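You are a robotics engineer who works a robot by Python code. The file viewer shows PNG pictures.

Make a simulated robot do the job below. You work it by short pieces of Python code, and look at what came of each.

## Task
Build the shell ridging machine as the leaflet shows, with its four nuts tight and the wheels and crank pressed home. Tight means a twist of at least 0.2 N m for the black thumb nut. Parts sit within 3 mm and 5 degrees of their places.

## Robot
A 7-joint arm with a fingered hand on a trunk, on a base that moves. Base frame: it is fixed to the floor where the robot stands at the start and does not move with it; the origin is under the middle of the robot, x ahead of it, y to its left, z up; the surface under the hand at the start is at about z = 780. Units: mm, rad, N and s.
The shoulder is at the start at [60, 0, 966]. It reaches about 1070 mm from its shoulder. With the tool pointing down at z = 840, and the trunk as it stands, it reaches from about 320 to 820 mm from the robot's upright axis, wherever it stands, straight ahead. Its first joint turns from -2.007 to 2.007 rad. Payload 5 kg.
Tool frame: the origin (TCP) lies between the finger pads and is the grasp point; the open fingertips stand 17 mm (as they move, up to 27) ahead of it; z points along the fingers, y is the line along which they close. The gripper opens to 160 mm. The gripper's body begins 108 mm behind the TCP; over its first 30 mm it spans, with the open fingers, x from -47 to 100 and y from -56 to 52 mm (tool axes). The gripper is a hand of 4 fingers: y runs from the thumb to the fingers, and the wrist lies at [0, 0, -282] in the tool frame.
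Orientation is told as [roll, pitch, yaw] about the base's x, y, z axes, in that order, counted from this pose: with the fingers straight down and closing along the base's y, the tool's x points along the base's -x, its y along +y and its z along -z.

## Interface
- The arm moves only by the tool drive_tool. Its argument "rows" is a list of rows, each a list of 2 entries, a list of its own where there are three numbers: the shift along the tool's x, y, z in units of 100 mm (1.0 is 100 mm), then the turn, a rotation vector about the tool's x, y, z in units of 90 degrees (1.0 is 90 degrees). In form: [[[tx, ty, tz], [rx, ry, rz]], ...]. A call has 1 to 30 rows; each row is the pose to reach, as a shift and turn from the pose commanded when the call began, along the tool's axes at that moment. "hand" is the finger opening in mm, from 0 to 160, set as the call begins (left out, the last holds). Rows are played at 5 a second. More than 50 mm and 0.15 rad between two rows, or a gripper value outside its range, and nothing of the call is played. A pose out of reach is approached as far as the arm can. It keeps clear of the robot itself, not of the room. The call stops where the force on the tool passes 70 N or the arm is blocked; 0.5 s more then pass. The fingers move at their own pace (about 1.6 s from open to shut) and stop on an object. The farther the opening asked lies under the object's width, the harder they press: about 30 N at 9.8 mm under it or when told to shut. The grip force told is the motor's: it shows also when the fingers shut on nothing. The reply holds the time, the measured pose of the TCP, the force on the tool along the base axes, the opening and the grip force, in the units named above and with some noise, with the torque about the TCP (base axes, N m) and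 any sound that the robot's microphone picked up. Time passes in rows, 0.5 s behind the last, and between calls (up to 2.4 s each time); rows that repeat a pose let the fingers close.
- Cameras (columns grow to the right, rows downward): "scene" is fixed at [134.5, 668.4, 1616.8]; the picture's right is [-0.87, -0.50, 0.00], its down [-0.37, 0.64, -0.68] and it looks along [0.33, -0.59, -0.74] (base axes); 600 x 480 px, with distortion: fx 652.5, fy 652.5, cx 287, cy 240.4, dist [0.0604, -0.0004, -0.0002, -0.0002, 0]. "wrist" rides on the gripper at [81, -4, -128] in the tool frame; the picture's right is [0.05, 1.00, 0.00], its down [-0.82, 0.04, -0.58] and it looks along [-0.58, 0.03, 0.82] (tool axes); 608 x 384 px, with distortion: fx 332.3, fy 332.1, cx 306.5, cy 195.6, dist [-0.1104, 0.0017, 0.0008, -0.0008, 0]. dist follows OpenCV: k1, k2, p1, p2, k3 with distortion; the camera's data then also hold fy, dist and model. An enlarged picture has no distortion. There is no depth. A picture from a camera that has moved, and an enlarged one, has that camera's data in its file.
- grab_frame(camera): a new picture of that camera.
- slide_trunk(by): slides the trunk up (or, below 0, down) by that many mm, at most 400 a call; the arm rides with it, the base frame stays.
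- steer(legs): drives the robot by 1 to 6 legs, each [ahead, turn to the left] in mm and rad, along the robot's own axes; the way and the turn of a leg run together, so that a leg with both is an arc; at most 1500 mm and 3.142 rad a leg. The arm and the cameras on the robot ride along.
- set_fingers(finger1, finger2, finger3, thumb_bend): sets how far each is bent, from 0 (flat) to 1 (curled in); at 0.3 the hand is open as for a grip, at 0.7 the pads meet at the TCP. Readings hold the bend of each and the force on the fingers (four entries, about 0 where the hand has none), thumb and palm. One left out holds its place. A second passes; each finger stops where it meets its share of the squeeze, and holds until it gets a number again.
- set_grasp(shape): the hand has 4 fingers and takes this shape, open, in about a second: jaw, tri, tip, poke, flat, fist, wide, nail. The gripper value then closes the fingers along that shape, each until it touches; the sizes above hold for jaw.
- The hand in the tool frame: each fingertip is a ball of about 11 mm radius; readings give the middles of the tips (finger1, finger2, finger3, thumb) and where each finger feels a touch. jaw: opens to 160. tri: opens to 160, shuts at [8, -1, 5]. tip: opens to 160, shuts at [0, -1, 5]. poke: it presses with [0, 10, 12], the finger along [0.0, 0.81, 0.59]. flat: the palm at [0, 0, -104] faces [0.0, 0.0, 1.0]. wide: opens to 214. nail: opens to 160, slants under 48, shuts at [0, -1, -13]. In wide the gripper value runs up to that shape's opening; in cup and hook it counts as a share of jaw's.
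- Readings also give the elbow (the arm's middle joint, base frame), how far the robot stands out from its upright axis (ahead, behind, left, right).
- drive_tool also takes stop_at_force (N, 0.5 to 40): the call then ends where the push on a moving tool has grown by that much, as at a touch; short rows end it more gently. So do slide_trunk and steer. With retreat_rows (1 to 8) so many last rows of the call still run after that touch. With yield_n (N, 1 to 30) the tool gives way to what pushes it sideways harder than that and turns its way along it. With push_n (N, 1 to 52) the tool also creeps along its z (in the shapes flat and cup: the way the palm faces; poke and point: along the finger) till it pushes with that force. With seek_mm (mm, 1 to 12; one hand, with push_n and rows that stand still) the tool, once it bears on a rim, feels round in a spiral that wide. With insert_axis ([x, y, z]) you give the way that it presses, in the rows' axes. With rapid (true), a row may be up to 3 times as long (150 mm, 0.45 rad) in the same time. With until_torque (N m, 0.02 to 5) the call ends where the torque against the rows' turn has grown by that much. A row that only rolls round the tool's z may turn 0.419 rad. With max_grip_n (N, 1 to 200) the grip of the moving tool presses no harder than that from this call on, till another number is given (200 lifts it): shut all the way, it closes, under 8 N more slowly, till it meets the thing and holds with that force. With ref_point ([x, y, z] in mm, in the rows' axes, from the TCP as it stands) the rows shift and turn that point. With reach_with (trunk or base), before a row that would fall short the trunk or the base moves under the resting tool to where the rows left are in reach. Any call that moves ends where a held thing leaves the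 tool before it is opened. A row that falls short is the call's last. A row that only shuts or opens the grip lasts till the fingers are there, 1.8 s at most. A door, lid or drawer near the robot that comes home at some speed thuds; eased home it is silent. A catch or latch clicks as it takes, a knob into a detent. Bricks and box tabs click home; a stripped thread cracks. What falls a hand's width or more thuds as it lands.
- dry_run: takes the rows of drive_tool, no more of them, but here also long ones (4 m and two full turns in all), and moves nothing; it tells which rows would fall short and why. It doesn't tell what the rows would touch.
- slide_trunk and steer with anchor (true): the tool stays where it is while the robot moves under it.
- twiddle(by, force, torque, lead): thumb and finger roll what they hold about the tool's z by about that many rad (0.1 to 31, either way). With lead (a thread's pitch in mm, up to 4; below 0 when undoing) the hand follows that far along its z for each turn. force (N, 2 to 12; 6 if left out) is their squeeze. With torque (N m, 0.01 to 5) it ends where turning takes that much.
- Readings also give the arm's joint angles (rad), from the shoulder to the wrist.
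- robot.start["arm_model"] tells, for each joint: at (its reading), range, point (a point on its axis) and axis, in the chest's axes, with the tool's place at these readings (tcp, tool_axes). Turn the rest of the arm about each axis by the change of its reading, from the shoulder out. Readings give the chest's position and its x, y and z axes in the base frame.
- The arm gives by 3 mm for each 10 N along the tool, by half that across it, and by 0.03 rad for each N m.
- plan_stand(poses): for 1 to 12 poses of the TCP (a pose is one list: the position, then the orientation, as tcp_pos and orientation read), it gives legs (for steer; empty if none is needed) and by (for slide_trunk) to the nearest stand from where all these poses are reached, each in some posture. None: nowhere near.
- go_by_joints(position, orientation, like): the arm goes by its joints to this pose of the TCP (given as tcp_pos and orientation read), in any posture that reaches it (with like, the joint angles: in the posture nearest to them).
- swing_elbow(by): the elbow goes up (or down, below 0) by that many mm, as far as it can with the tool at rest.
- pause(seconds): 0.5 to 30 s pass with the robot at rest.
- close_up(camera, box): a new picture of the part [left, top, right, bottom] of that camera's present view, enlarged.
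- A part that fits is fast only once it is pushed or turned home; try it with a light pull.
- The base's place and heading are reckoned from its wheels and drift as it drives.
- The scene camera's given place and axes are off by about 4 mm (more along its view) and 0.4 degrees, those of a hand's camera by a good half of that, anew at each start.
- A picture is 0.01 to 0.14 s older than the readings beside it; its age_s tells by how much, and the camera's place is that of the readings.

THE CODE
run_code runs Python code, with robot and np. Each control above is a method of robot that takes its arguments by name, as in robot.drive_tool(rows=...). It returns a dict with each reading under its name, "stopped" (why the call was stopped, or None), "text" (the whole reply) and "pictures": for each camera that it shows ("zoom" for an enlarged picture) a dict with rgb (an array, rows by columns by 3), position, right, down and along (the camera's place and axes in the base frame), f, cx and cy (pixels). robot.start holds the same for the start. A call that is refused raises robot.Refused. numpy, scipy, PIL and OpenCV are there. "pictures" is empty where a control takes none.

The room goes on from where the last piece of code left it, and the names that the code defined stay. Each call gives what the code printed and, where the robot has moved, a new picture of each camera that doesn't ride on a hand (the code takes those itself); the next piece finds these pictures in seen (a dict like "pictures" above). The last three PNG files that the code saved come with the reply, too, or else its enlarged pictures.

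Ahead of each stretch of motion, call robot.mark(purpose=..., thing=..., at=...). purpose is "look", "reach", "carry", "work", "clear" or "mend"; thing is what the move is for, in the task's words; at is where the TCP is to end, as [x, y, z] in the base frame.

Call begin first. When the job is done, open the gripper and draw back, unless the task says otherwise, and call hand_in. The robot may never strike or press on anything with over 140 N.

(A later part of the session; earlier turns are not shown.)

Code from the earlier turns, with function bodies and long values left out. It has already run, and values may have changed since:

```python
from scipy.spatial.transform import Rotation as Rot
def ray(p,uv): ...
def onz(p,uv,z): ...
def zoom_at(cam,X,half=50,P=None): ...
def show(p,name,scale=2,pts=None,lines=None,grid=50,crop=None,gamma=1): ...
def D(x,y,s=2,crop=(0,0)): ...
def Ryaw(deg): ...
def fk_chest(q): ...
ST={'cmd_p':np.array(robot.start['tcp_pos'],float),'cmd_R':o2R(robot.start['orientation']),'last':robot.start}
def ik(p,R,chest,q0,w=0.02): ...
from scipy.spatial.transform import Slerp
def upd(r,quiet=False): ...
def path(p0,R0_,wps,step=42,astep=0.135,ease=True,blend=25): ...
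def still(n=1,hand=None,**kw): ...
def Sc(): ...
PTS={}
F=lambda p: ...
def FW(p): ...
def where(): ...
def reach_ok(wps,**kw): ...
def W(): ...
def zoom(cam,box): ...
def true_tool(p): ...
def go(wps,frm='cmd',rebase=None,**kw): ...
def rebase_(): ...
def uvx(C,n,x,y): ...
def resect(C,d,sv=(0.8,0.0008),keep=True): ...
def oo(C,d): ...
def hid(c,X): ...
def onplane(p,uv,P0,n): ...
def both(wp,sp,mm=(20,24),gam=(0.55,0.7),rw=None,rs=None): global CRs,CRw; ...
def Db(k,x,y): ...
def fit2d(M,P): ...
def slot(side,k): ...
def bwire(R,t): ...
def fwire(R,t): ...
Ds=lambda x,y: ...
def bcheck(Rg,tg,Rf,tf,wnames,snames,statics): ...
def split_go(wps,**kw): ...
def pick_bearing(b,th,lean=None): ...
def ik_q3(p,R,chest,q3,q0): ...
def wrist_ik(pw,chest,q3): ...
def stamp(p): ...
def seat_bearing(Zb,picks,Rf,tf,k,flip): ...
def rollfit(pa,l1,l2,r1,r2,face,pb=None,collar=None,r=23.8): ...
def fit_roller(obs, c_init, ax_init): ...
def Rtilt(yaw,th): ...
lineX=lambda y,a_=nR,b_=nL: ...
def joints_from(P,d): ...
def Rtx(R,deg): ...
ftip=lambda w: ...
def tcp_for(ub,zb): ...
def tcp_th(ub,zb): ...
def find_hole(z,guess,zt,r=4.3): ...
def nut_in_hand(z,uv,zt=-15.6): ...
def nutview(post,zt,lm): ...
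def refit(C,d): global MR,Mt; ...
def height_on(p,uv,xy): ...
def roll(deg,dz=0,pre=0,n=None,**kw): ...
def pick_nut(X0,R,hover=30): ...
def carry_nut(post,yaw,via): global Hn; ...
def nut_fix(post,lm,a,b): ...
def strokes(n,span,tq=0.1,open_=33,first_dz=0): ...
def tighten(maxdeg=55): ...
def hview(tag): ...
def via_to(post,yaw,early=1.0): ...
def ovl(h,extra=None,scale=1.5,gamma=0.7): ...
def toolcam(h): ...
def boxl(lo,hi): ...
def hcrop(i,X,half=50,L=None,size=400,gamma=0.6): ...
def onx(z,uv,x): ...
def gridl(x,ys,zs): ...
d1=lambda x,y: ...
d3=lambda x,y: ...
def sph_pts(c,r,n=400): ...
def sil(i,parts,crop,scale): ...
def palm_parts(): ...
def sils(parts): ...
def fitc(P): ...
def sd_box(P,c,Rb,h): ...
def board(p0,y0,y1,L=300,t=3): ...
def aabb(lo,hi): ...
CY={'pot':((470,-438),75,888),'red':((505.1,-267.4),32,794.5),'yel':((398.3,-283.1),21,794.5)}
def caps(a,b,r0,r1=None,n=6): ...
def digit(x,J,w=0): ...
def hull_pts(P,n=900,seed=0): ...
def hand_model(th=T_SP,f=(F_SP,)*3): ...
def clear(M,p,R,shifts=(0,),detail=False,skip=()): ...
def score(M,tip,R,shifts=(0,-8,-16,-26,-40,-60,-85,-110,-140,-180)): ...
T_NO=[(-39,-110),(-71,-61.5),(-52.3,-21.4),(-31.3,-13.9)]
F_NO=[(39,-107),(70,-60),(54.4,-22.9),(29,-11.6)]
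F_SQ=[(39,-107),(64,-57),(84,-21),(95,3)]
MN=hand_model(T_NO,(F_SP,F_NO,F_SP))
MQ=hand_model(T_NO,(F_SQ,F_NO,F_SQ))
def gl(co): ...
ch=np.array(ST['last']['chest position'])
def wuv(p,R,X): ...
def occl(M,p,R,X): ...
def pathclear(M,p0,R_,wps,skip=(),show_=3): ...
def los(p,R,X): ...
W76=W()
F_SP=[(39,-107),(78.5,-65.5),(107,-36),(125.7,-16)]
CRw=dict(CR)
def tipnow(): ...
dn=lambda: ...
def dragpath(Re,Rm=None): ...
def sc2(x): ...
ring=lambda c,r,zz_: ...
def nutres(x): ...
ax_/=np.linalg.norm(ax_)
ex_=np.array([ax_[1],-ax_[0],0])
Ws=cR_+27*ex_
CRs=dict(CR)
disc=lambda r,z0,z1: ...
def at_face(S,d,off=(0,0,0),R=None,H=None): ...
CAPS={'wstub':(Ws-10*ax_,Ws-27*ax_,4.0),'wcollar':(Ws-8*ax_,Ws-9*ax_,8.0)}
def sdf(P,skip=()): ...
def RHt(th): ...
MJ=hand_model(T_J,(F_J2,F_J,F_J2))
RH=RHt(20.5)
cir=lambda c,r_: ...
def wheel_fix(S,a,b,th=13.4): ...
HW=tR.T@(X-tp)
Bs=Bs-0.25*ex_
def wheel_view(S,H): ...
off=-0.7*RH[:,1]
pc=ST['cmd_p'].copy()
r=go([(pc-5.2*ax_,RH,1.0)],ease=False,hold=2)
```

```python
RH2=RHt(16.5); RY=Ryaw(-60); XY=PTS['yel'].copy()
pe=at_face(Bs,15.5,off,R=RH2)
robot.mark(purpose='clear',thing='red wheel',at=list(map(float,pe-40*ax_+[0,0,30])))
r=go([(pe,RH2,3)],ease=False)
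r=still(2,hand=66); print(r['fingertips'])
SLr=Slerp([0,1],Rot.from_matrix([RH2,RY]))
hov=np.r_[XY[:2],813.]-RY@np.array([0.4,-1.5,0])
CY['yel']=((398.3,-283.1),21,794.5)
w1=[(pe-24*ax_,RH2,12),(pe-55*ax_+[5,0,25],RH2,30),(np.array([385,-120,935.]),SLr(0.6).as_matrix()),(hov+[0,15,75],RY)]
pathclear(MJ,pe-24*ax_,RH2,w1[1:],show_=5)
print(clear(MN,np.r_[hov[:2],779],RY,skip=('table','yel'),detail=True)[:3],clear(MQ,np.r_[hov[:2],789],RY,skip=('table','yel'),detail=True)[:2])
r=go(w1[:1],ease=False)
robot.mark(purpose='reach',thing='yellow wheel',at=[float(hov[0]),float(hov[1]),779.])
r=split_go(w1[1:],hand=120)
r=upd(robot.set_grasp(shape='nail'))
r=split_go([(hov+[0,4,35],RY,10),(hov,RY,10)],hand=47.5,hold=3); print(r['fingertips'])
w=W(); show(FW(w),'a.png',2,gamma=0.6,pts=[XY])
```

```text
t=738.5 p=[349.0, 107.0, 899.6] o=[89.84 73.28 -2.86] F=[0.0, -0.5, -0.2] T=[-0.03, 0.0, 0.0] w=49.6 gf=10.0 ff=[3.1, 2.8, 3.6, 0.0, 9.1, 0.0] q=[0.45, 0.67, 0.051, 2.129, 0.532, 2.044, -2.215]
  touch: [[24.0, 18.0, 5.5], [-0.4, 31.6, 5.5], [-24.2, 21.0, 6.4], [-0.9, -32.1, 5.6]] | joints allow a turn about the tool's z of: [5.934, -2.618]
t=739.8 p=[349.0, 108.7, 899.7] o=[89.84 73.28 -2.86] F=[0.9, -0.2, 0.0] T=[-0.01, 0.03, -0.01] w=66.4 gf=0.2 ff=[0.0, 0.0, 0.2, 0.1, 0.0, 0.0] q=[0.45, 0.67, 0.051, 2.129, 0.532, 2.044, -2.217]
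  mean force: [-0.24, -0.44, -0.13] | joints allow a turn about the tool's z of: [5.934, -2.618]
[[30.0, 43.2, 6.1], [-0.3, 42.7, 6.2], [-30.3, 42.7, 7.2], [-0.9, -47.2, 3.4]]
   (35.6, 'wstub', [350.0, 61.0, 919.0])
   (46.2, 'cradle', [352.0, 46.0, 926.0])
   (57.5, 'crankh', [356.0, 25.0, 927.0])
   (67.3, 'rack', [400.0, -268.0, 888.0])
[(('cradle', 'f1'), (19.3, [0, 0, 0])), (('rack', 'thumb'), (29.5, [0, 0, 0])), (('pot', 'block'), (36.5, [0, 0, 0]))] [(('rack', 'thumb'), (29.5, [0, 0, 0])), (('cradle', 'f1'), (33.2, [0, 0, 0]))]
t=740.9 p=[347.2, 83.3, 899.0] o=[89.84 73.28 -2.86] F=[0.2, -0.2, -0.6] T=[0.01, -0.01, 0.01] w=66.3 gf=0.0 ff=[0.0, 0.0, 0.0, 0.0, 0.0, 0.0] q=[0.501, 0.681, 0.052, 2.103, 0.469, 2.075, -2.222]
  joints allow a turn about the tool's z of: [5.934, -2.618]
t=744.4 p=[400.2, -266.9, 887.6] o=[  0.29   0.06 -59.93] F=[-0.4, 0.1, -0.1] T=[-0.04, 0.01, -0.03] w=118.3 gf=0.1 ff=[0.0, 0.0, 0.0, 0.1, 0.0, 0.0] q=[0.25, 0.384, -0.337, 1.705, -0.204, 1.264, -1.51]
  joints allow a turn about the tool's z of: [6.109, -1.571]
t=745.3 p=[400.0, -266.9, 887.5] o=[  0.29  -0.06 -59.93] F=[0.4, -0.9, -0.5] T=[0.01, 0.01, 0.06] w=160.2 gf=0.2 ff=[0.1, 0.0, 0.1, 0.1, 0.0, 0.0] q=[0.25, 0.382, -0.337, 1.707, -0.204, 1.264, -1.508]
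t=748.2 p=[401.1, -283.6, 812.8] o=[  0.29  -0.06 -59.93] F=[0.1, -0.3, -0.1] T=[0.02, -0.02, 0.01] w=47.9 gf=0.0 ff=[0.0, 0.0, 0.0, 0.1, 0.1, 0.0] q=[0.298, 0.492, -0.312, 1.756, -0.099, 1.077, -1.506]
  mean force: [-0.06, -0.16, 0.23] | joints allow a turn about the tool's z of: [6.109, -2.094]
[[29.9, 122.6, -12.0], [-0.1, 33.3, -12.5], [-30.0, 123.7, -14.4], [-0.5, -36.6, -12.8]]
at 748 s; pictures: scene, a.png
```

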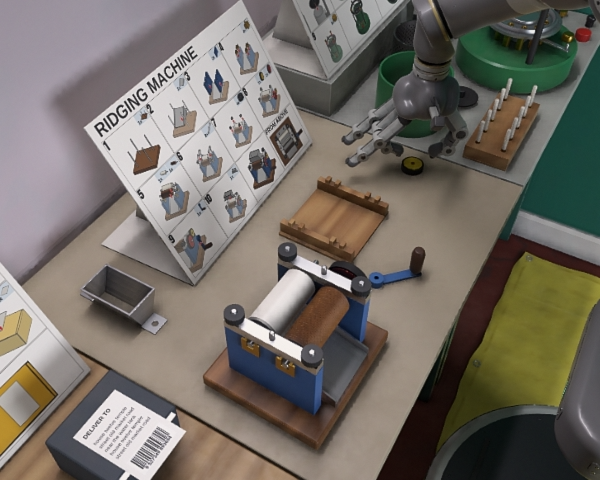

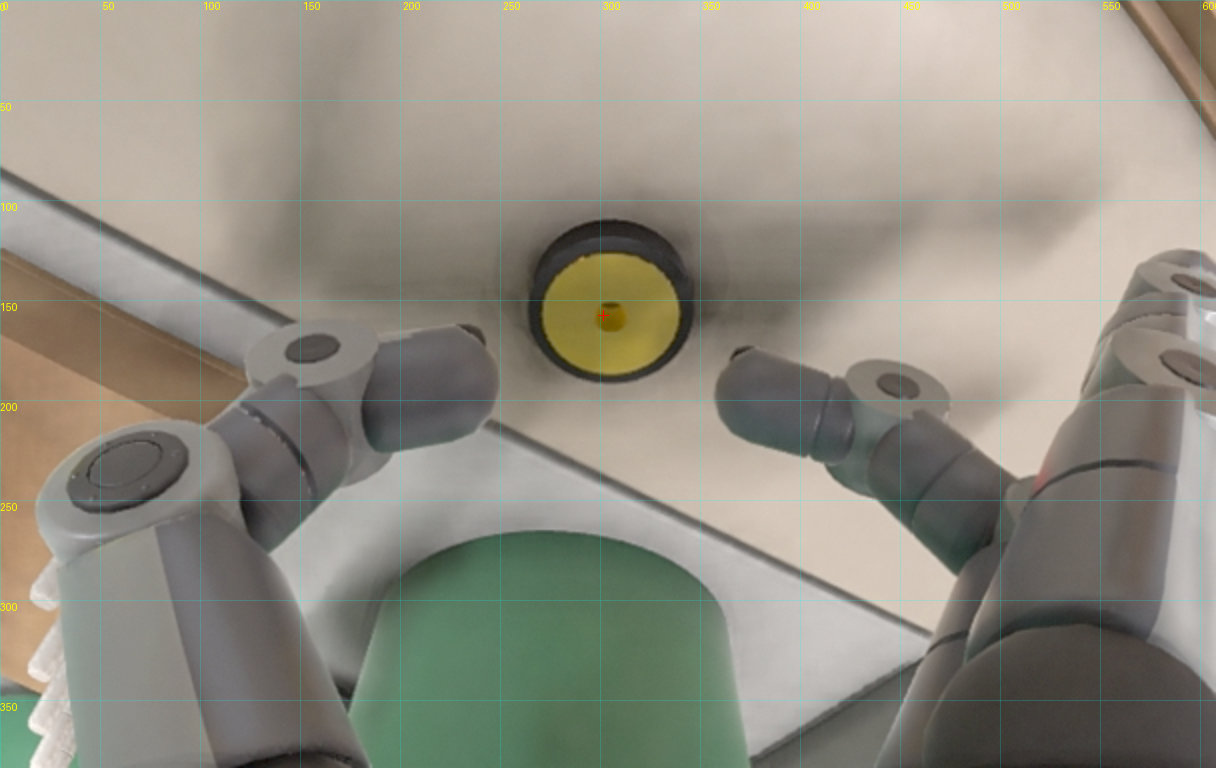

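```python
X=onz(FW(w),D(611,317.5),794.4); tp,tR=true_tool(w); print(X,tR.T@(X-tp))
ST['cmd_p'],ST['cmd_R']=tp.copy(),tR.copy()
tgt=X-RY@np.array([0.0,-1.6,0]); tgt[2]=782.5
r=go([(tgt+[0,0,16],RY,8),(tgt,RY,5)],ease=False)
print(r['finger forces'])
if max(r['finger forces'])<1:
    r=still(4,push_n=3)
    if r['finger forces'][1]+r['finger forces'][4]<1.2: r=still(3,push_n=3)
    r=still(6,hand=0,max_grip_n=8,push_n=3); rebase_(); print(r['fingertips'])
z=zoom('wrist',[206,110,408,280]); show(z,'a.png',1.6,gamma=0.6,grid=0)
```

```text
[ 400.06 -282.54  794.4 ] [ 0.75 -0.23 18.28]
t=749.6 p=[401.5, -282.2, 781.9] o=[ -0.17   0.   -59.99] F=[-0.1, -0.7, -1.0] T=[0.01, -0.03, 0.01] w=48.2 gf=0.0 ff=[0.1, 0.0, 0.0, 0.0, 0.0, 0.0] q=[0.304, 0.541, -0.3, 1.77, -0.072, 1.007, -1.485]
  joints allow a turn about the tool's z of: [6.109, -2.094]
[0.1, 0.0, 0.0, 0.0, 0.0, 0.0]
t=750.8 p=[399.9, -281.7, 779.2] o=[ -0.06  -0.11 -59.99] F=[-0.4, -0.1, 3.1] T=[0.06, -0.04, -0.01] w=48.4 gf=0.0 ff=[0.1, 2.4, 0.0, 0.0, 0.5, 0.0] q=[0.304, 0.543, -0.298, 1.773, -0.065, 0.998, -1.484]
  mean force: [0.0, 0.12, 0.56] | touch: [-, [0.9, 27.9, -0.9], -, [2.2, -35.0, -0.5]] | joints allow a turn about the tool's z of: [6.109, -2.094]
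t=752.3 p=[403.0, -280.8, 778.1] o=[  0.74  -0.11 -60.16] F=[4.0, 2.0, 5.8] T=[0.32, -0.56, -0.03] w=37.9 gf=8.5 ff=[2.9, 6.7, 2.8, 0.1, 6.8, 0.0] q=[0.312, 0.539, -0.291, 1.778, -0.049, 0.99, -1.494]
  mean force: [1.08, 0.59, 3.25] | touch: [[30.0, 115.7, 0.5], [-1.2, 20.9, -12.1], [-30.0, 117.3, 0.4], [-0.4, -20.9, -13.4]] | joints allow a turn about the tool's z of: [6.109, -2.094]
[[30.5, 116.5, -7.5], [-0.2, 28.6, -11.7], [-30.5, 116.5, -7.8], [-0.5, -31.9, -14.4]]
at 752 s; pictures: scene, a.png
```

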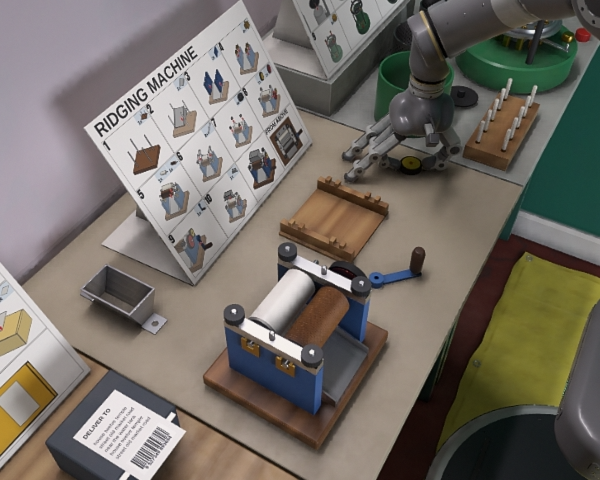

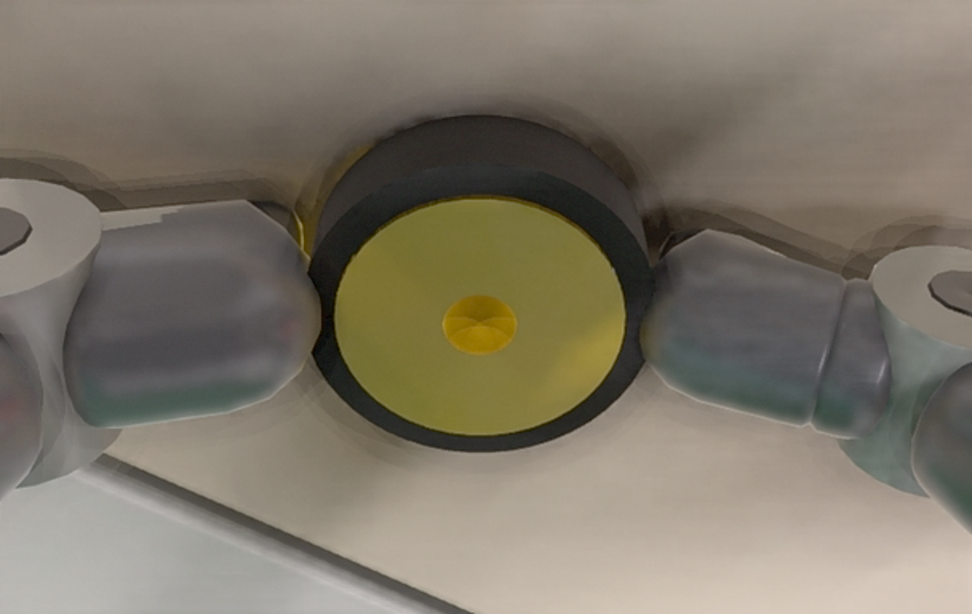

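```python
CAPS.clear(); CAPS['bstub']=(Bs-25*ax_,Bs-44*ax_,4.0); CY.pop('yel',None)
DISCS={'redw':(Bs,15,29.5,31.9)}
_sdf1=sdf
def sdf(P,skip=()):
    o=_sdf1(P,skip)
    for k,(S,d0,d1,r_) in DISCS.items():
        if k in skip: continue
        Q=P-S; t=-(Q@ax_); a=np.linalg.norm(Q+t[:,None]*ax_,axis=1)-r_; b=np.abs(t-(d0+d1)/2)-(d1-d0)/2
        o[k]=np.hypot(np.maximum(a,0),np.maximum(b,0))+np.minimum(np.maximum(a,b),0)
    return o
MY=hand_model(T_NO,(F_SQ,F_NO,F_SQ)); MYo=hand_model([(-39,-110),(-73,-62),(-57,-21),(-36.6,-12.8)],(F_SP,[(39,-107),(72,-60),(58,-22),(33.3,-12.5)],F_SP))
HY=np.array([0,-1.6,-2.4])
for th in (62,68,74,80):
    R=RHt(th)
    for M in (MY,MYo): print(th,[(k,v[0]) for k,v in clear(M,at_face(Ws,15,R=R,H=HY),R,[-d*ax_ for d in (0,5,10,20,35)],detail=True)[:4]])
RH=RHt(70); HW=HY.copy(); PRE=at_face(Ws,40); pm=ST['cmd_p'].copy()
SLr=Slerp([0,1],Rot.from_matrix([RY,RH]))
wps=[(np.array([400,-250,860.]),SLr(0.1).as_matrix(),30),(np.array([405,-80,945.]),SLr(0.6).as_matrix(),32),(PRE+[0,-30,24],RH,30),(PRE,RH,14)]
pathclear(MY,pm+[0,0,20],RY,wps,show_=5); print(reach_ok([(pm+[0,0,20],RY,7)]+wps))
q=np.array(ST['last']['joint angles'])
for p,R in path(pm,RY,wps,60,0.2,False): q,e=ik(p,R,ch,q)
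print(np.round(q,2),e,fk_chest(q)[2][3]+ch)
print([(n,wuv(PRE,RH,PTS[n]).tolist(),occl(MY,PRE,RH,PTS[n])) for n in ('postA','postB','postC','postD','pinR')])
```

```text
62 [(('mach', 'f2'), 1.2), (('mach', 'thumb'), 3.5), (('redw', 'thumb'), 5.2), (('cradle', 'wrist'), 13.4)]
62 [(('mach', 'f2'), 2.1), (('mach', 'thumb'), 2.4), (('redw', 'thumb'), 5.9), (('cradle', 'thumb'), 13.3)]
68 [(('mach', 'f2'), 1.2), (('mach', 'thumb'), 3.5), (('redw', 'thumb'), 8.3), (('cradle', 'thumb'), 11.2)]
68 [(('mach', 'f2'), 2.1), (('mach', 'thumb'), 2.4), (('redw', 'thumb'), 9.5), (('cradle', 'thumb'), 10.1)]
74 [(('mach', 'f2'), 1.2), (('mach', 'thumb'), 3.5), (('cradle', 'thumb'), 9.3), (('redw', 'thumb'), 11.3)]
74 [(('mach', 'f2'), 2.1), (('mach', 'thumb'), 2.4), (('cradle', 'thumb'), 8.2), (('redw', 'thumb'), 13.0)]
80 [(('mach', 'f2'), 1.2), (('mach', 'thumb'), 3.5), (('cradle', 'thumb'), 8.0), (('cradle', 'wrist'), 13.6)]
80 [(('mach', 'f2'), 2.1), (('mach', 'thumb'), 2.4), (('cradle', 'thumb'), 6.8), (('cradle', 'wrist'), 13.6)]
   (15.1, 'cradle', [403.0, 101.0, 901.0])
True
[ 0.62  0.76  0.29  1.96  0.56  1.89 -2.91] 8.23264787998211e-05 [ 174.45 -160.28 1231.46]
[('postA', [356.0, 98.0, 298.0], np.float64(31.0)), ('postB', [321.0, -43.0, 234.0], np.float64(53.9)), ('postC', [333.0, -56.0, 129.0], np.float64(54.1)), ('postD', [384.0, 170.0, 193.0], np.float64(1.0)), ('pinR', [356.0, 75.0, 161.0], np.float64(39.5))]
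at 752 s; pictures: scene
```

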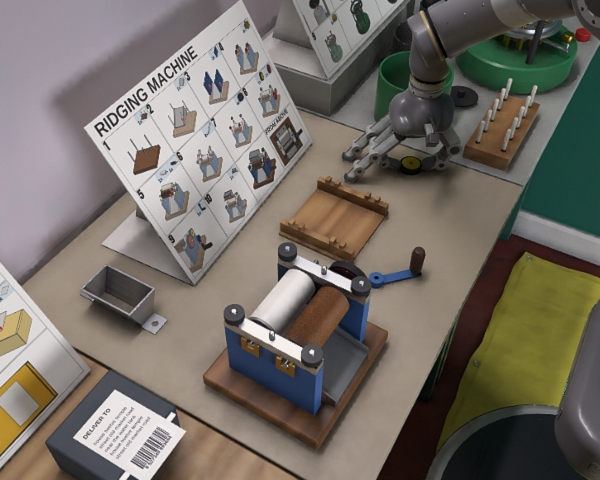

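```python
RH=RHt(66); PRE=at_face(Ws,39)
SLr=Slerp([0,1],Rot.from_matrix([RY,RH]))
wps=[(np.array([400,-250,860.]),SLr(0.1).as_matrix(),30),(np.array([405,-80,945.]),SLr(0.6).as_matrix(),32),(PRE+[0,-30,24],RH,30),(PRE,RH,14)]
robot.mark(purpose='carry',thing='yellow wheel',at=list(map(float,at_face(Ws,15.5))))
r=go([(pm+[0,0,20],RY,8)],ease=False); rebase_()
if r['gripper_width']>33:
    r=split_go(wps,hold=3); print(r['fingertips'],r['elbow'])
w=W(); show(FW(w),'a.png',2,gamma=0.6,pts=[PTS['postC'],PTS['postD'],PTS['pinR'],Bs-47*ax_,PTS['postA'],Ws-30*ax_])
z=zoom_at('scene',Ws-40*ax_,50,F(Sc())); show(F(z),'b.png',2,gamma=0.6,grid=0,lines=[np.array([Ws,Ws-39*ax_])])
```

```text
t=753.4 p=[401.6, -281.4, 797.0] o=[ -0.69   0.   -60.22] F=[-0.2, -0.3, -0.2] T=[0.03, 0.01, -0.01] w=37.7 gf=8.1 ff=[0.1, 6.8, 0.0, 0.0, 6.8, 0.0] q=[0.29, 0.52, -0.309, 1.754, -0.105, 1.054, -1.478]
  touch: [-, [-1.3, 21.1, -12.1], -, [0.0, -20.4, -14.4]] | joints allow a turn about the tool's z of: [6.109, -2.094]
t=757.7 p=[401.5, 100.4, 899.5] o=[89.9  24.18 -2.75] F=[0.0, 0.4, -0.1] T=[0.02, 0.01, -0.01] w=37.3 gf=8.1 ff=[0.1, 6.7, 0.1, 0.1, 6.9, 0.1] q=[0.656, 0.766, 0.333, 1.967, 0.557, 1.852, -2.817]
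  mean force: [0.35, 0.07, -0.26] | touch: [-, [-1.3, 21.1, -11.2], -, [0.6, -21.1, -13.7]] | joints allow a turn about the tool's z of: [6.283, -1.745]
[[30.3, 95.6, 5.0], [-0.2, 28.6, -11.7], [-28.9, 108.3, -1.9], [-0.6, -30.7, -13.9]] [172.8, -168.3, 1229.7]
at 758 s; pictures: scene, a.png, b.png
```

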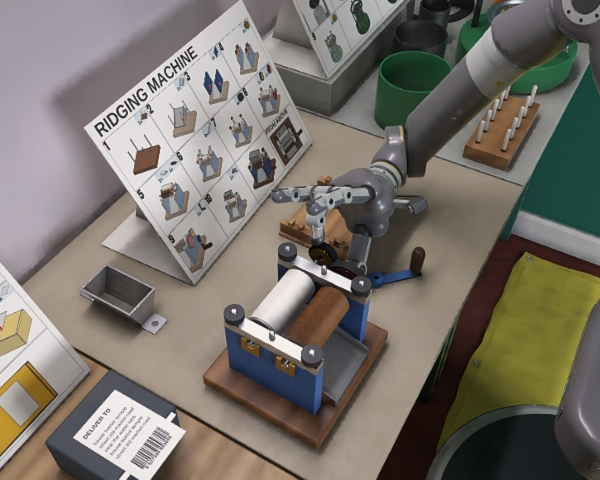

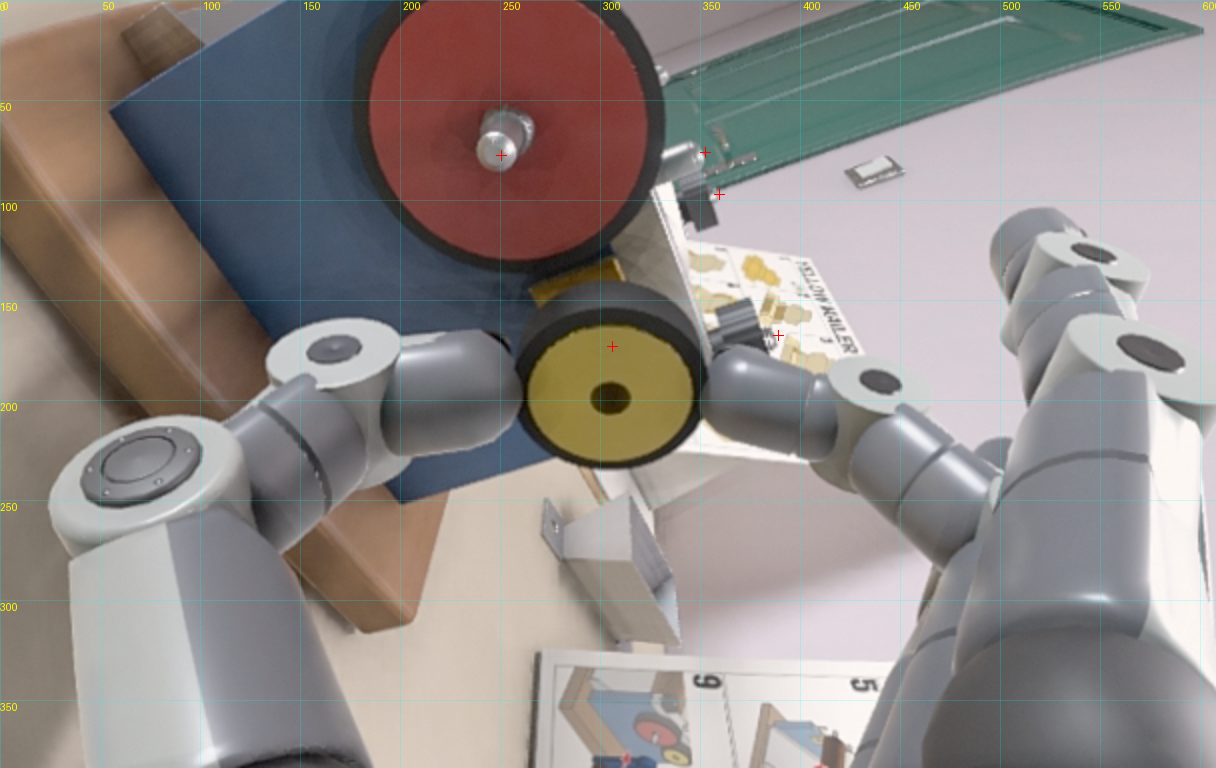

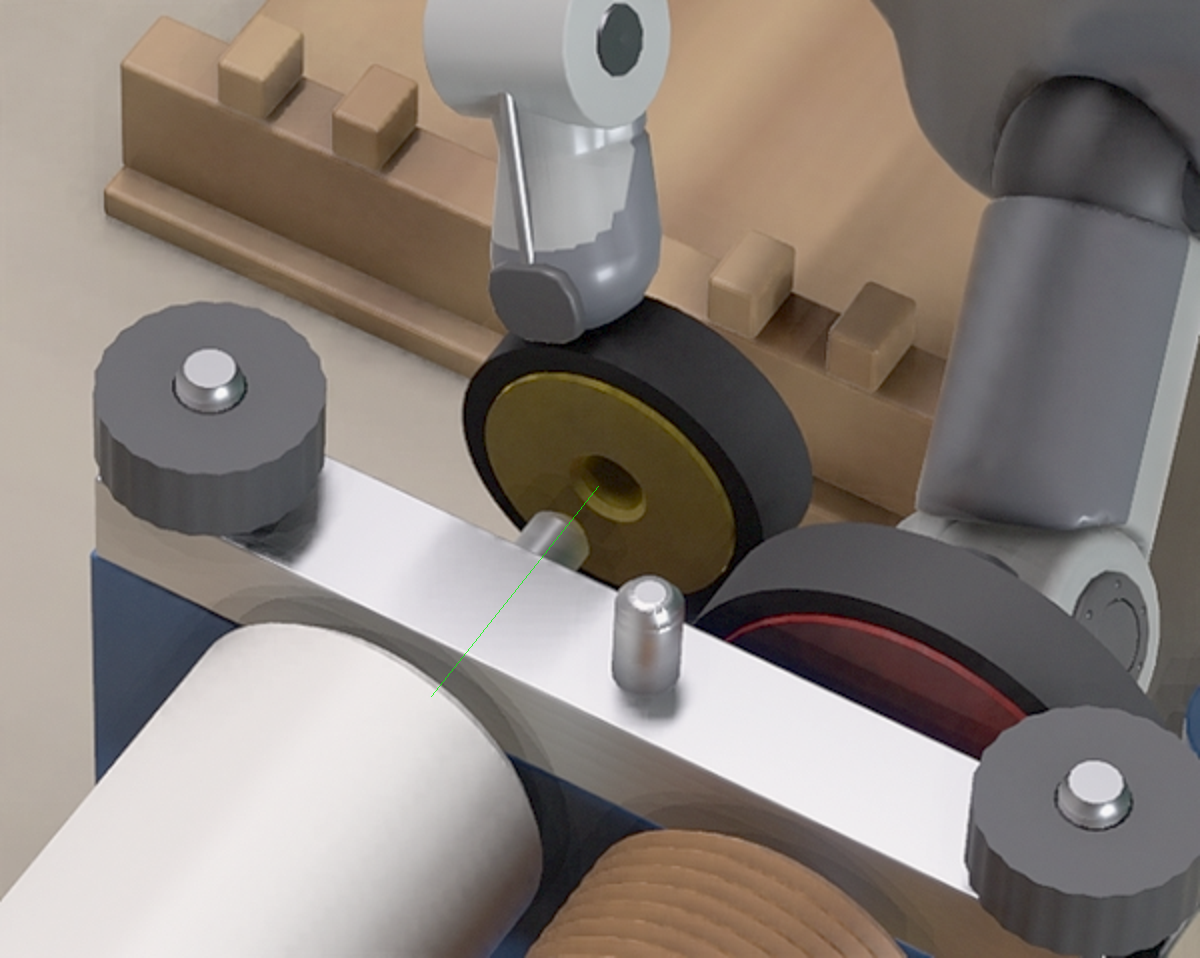

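```python
tp,tR=true_tool(w)
both({'pinR':PTS['pinR'],'postA':PTS['postA'],'hop_h1':PTS['hop_h1'],'hole':tp+tR@(HW-[0,0,13.4]),'postD':PTS['postD'],'btip':Bs-47*ax_,'L_BL':PTS['L_BL'],'L_g2':PTS['L_g2']},{'hole':tp+tR@HW,'tip':Ws-30*ax_,'postD':PTS['postD']},mm=(20,24),gam=(0.5,0.45))
```

```text
at 758 s; pictures: c.png
```

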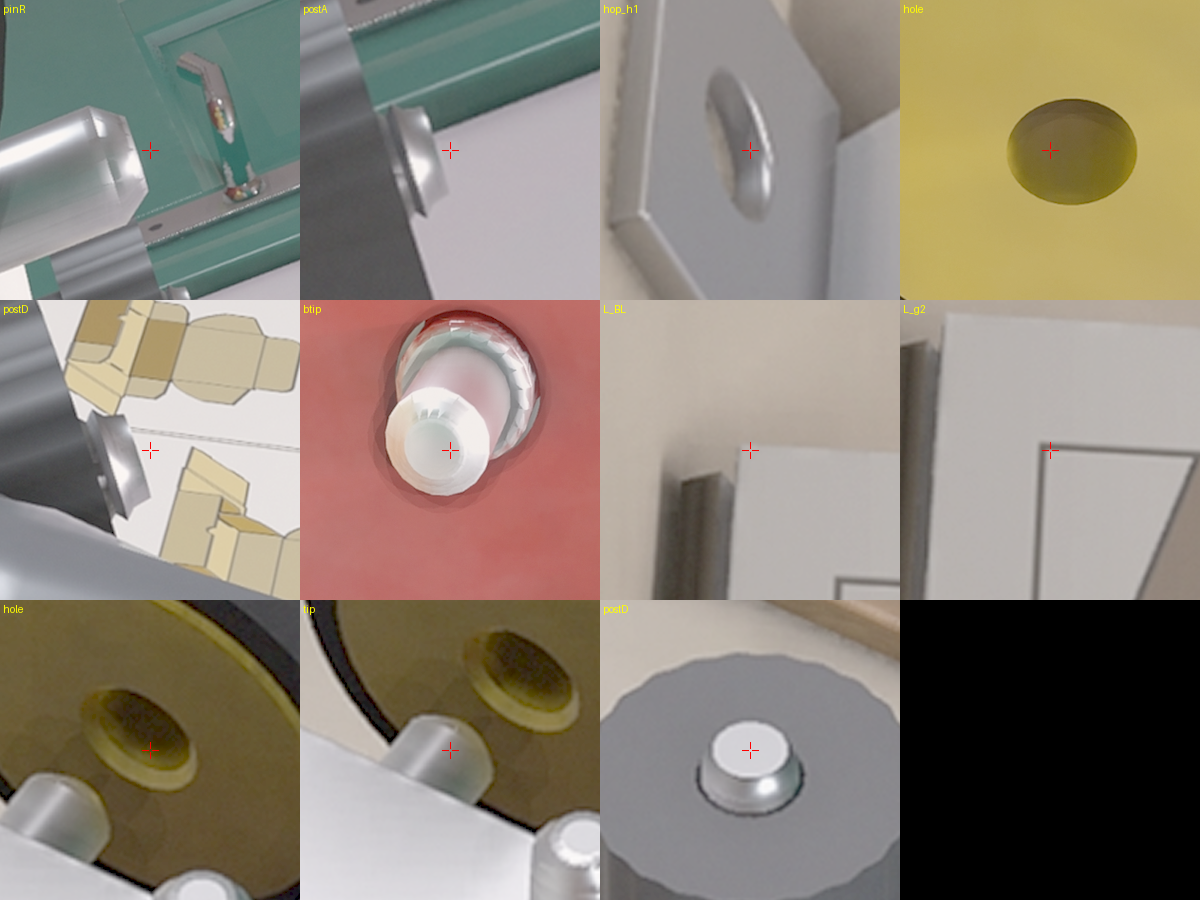

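```python
resect(CRw,{'pinR':(137,152),'postA':(436,152),'hop_h1':(741,145),'postD':(137,455),'L_g2':(1043,444)},keep=False)
X,tp,tR=wheel_fix(Ws,(1072,152),(138,738))
for q in ((455,753),(425,782)):
    Y=onz(F(CRs['tip'][0]),uvx(CRs,'tip',*q),899); print((Y-Ws)@ex_,-(Y-Ws)@ax_)
zf=FW(CRw['btip'][0]); o_=zf['position']; d_=ray(zf,uvx(CRw,'btip',435,450)); 
for dd in (45.5,46.5,47.5): t_=((Bs-dd*ax_-o_)@ax_)/(d_@ax_); Y=o_+t_*d_; print('btip',dd,(Y-Bs)@ex_,Y[2])
```

```text
view [ 0.7  -0.09 -0.7 ] [ 0.03  0.   -0.02] res [ 0.06  0.14  0.11  0.01 -0.    0.1  -0.01 -0.29 -0.13  0.03]
inner face: ex -0.94 z 0.50 d 39.33 res [-0.22 -0.16 -0.13 -0.26] in hand [-0.7  -0.29 -1.34] tilt [-0.04  0.27  0.09]
-0.49978851614242703 29.939642167026946
-0.029209141477168195 26.028651083616467
btip 45.5 -0.1318415298663094 898.3580328234885
btip 46.5 -0.3166931297010607 898.6196257435714
btip 47.5 -0.5015447295358131 898.8812186636543
at 758 s; pictures: none, as the robot has not moved
```

```python
ST['cmd_p'],ST['cmd_R']=tp.copy(),tR.copy(); HW=tR.T@(X-tp)
Ws2=Ws-0.1*ex_-[0,0,0.3]
r=go([(at_face(Ws2,32),RH,3),(at_face(Ws2,13.8),RH,3)],ease=False,stop_at_force=4); print(r['text'].split('\n')[-1])
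w=W(); tp,tR=true_tool(w); Xn=tp+tR@HW; print((Xn-Ws)@ex_,Xn[2],-(Xn-Ws)@ax_)
z=zoom('wrist',[200,50,420,260]); show(z,'a.png',1.8,gamma=0.55,grid=0)
z=zoom_at('scene',Ws-30*ax_,50,F(Sc())); show(F(z),'b.png',1.6,gamma=0.55,grid=0,pts=[PTS['postD'],PTS['postC']])
```

```text
t=759.7 p=[405.1, 123.9, 898.7] o=[90.3  23.95 -2.58] F=[0.0, -2.4, 0.8] T=[-0.03, 0.01, 0.05] w=37.5 gf=7.9 ff=[0.1, 7.2, 0.0, 0.0, 6.9, 0.0] q=[0.621, 0.768, 0.346, 1.984, 0.614, 1.812, -2.819]
  touch: [-, [-0.5, 20.5, -12.6], -, [-0.3, -21.7, -14.0]] | joints allow a turn about the tool's z of: [6.283, -1.745] | heard: snap
heard: snap
1.1328387521666807 898.2008668491299 15.15987855696283
at 760 s; pictures: scene, a.png, b.png
```

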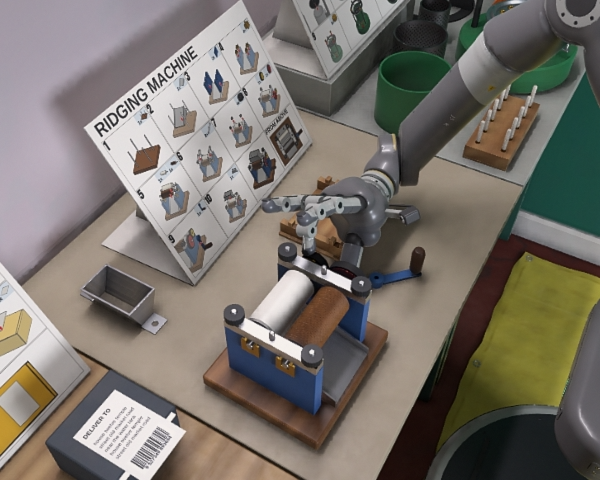

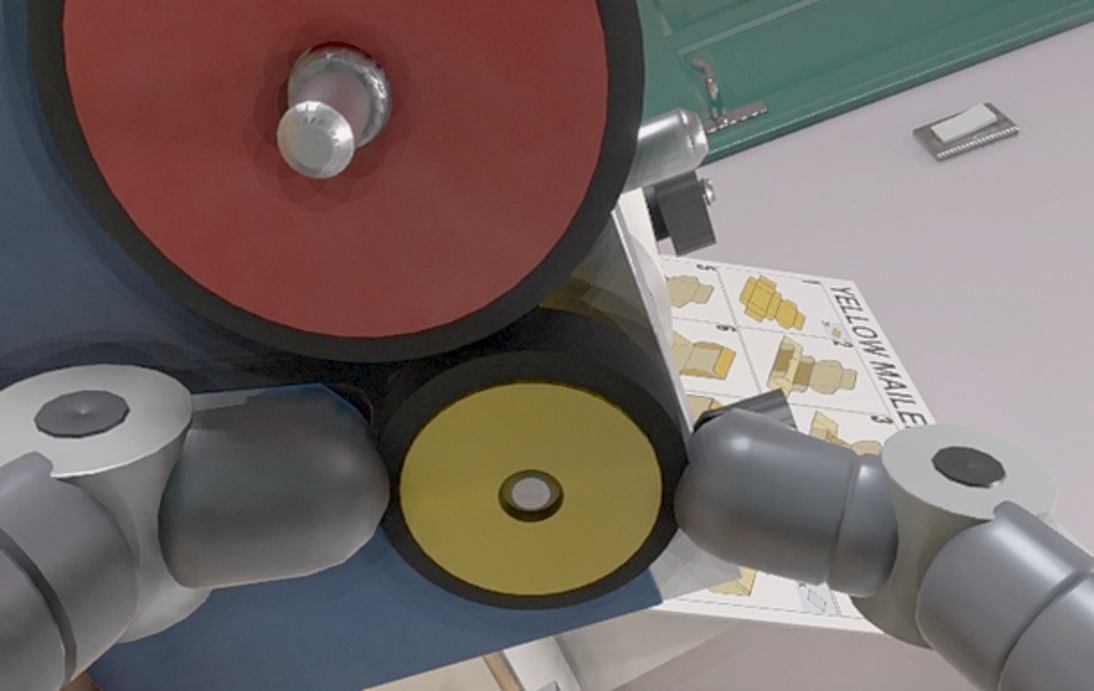

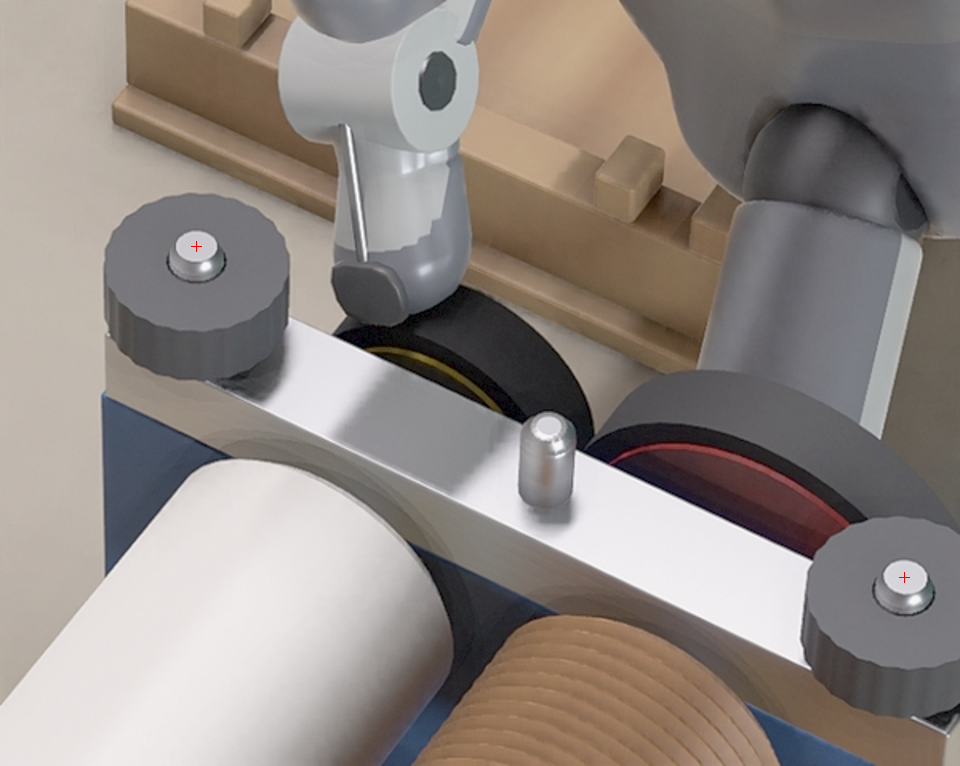

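```python
robot.mark(purpose='work',thing='yellow wheel',at=list(map(float,ST['cmd_p'])))
pc=ST['cmd_p'].copy()
r=go([(pc-5.5*ax_,RH,1.4)],ease=False,hold=2)
w=W(); tp,tR=true_tool(w); Xn=tp+tR@HW; print((Xn-Ws)@ex_,Xn[2],-(Xn-Ws)@ax_)
z=zoom('wrist',[200,50,420,260]); show(z,'a.png',1.6,gamma=0.55,grid=0)
zc_=zoom_at('scene',np.array([318,-15,805.]),50,F(Sc())); show(F(zc_),'b.png',2,gamma=0.6,grid=50)
```

```text
t=761.0 p=[404.3, 122.0, 900.1] o=[90.3  23.95 -2.58] F=[-0.4, 1.2, -1.6] T=[0.0, 0.02, -0.01] w=37.2 gf=8.0 ff=[0.1, 6.2, 0.1, 0.0, 7.9, 0.0] q=[0.628, 0.766, 0.346, 1.983, 0.606, 1.817, -2.817]
  mean force: [-0.3, 0.87, -2.11] | touch: [-, [-0.5, 21.3, -11.5], -, [-0.5, -22.2, -14.5]] | joints allow a turn about the tool's z of: [6.283, -1.745]
0.946148878285828 899.6774066245042 17.605276298158383
at 761 s; pictures: scene, a.png, b.png
```

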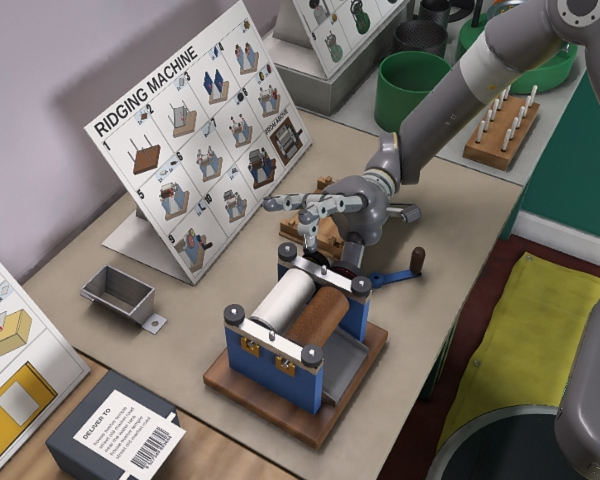

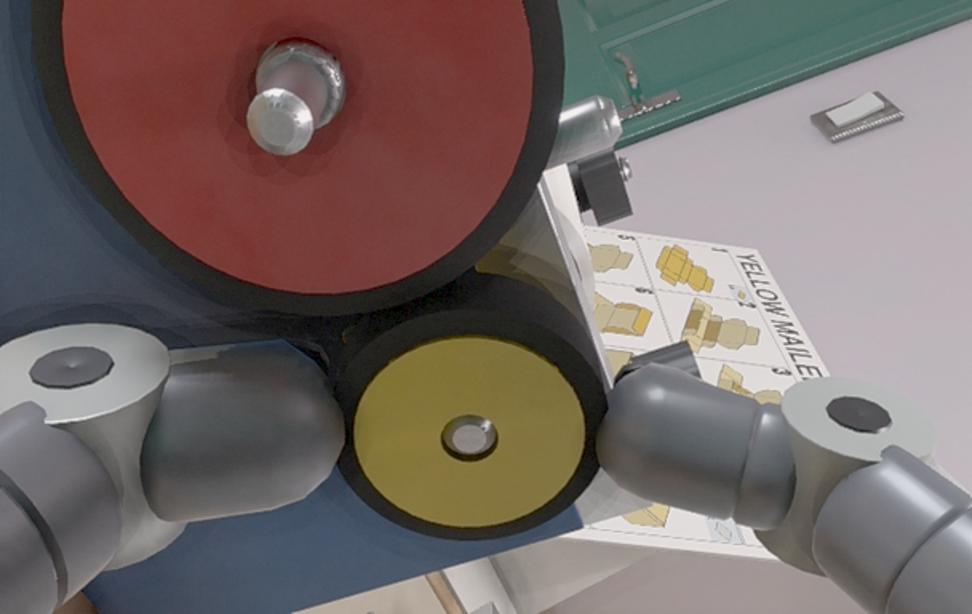

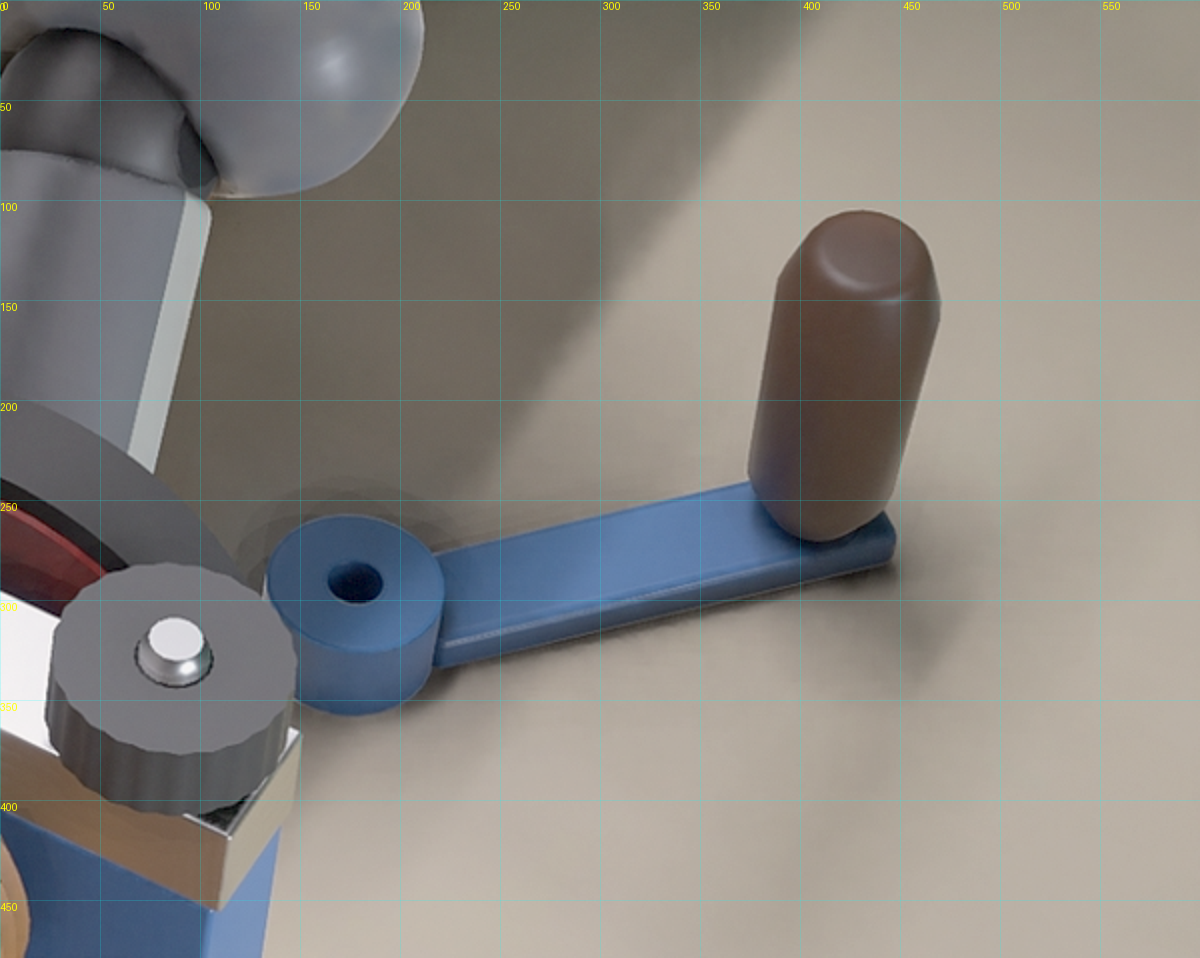

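```python
r=go([(pc-7.5*ax_,RH,1.0)],ease=False,hold=2)
z=zoom('wrist',[270,160,340,230]); show(z,'a.png',1.0,gamma=0.5,grid=0)
zf=F(zc_); HUB=onz(zf,D(355,582),794.5); HAN=onz(zf,D(862,250),840.4); print(HUB,HAN,np.linalg.norm((HAN-HUB)[:2]),np.degrees(np.arctan2(*(HAN-HUB)[1::-1])))
show(FW(W76),'b.png',4,crop=[0,70,260,270],gamma=0.7,grid=20)
```

```text
t=761.9 p=[404.1, 120.6, 899.7] o=[90.3  23.89 -2.52] F=[0.7, 3.3, -0.9] T=[0.03, 0.02, 0.0] w=36.4 gf=7.8 ff=[0.0, 6.0, 0.0, 0.0, 6.7, 0.1] q=[0.63, 0.768, 0.347, 1.981, 0.602, 1.819, -2.819]
  mean force: [0.04, 3.41, -0.73] | touch: [-, [-1.3, 21.0, -12.3], -, [0.8, -21.6, -12.9]] | joints allow a turn about the tool's z of: [6.283, -1.745]
[342.53   9.61 794.5 ] [295.76 -38.48 840.4 ] 67.08217912004434 -134.20424485512586
at 762 s; pictures: scene, a.png, b.png
```

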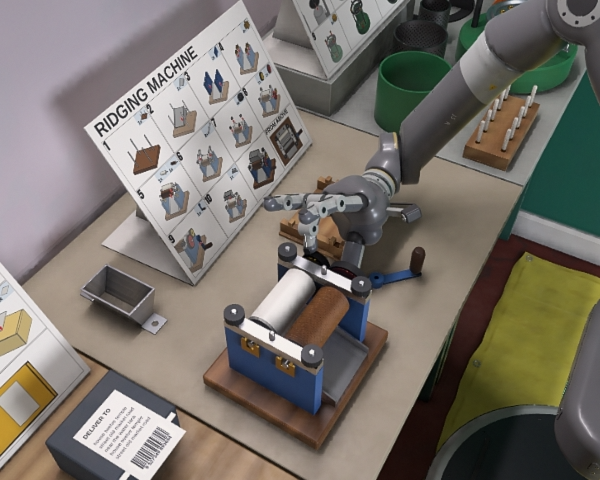

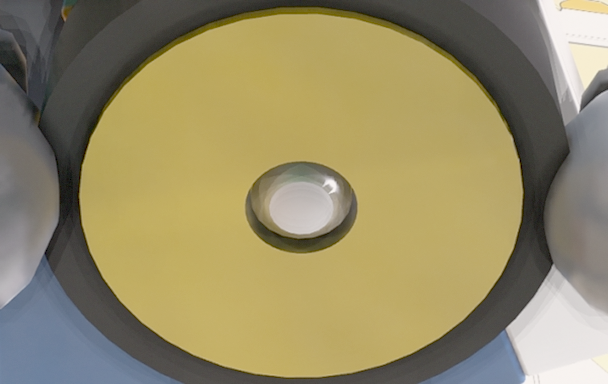

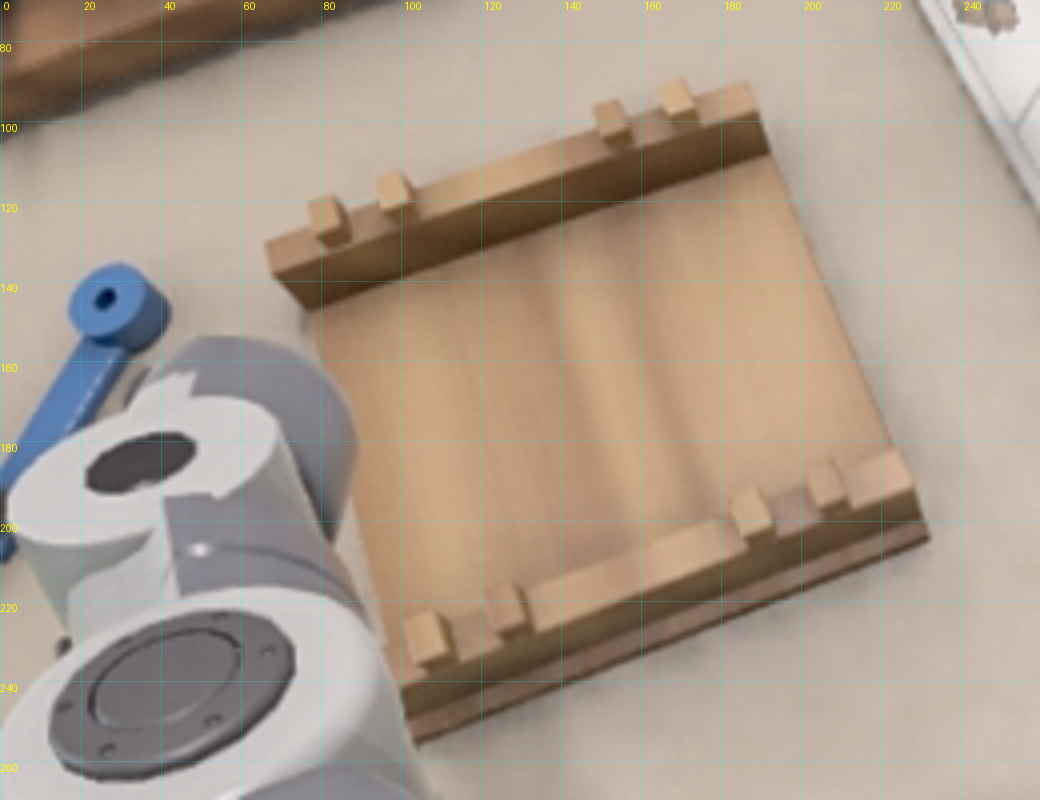

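```python
where(); print(ST['last']['gripper_width'],ST['last']['force'])
d4=lambda x,y:D(x,y,4,(0,70)); w76=FW(W76)
for nm,q,zz_ in (('floor corner near-left',(310,310),787),('floor far-left',(770,153),787),('rail top near in',(274,275),812),('rail top near out',(264,243),812),('plate far right',(930,538),784),('plate near right',(413,745),784)):
    print(nm,np.round(onz(w76,d4(*q),zz_),1))
zs=zoom('scene',[270,160,400,280]); show(F(zs),'a.png',2,gamma=0.6,grid=50)
```

```text
at [404.23 120.77 899.37] [90.34 23.86 -2.53]
36.4 [0.7, 3.3, -0.9]
floor corner near-left [396.  -15.7 787. ]
floor far-left [533.8 -21.4 787. ]
rail top near in [397.3 -20.5 812. ]
rail top near out [396.7  -8.9 812. ]
plate far right [ 528.6 -155.   784. ]
plate near right [ 389.1 -149.8  784. ]
at 762 s; pictures: a.png
```

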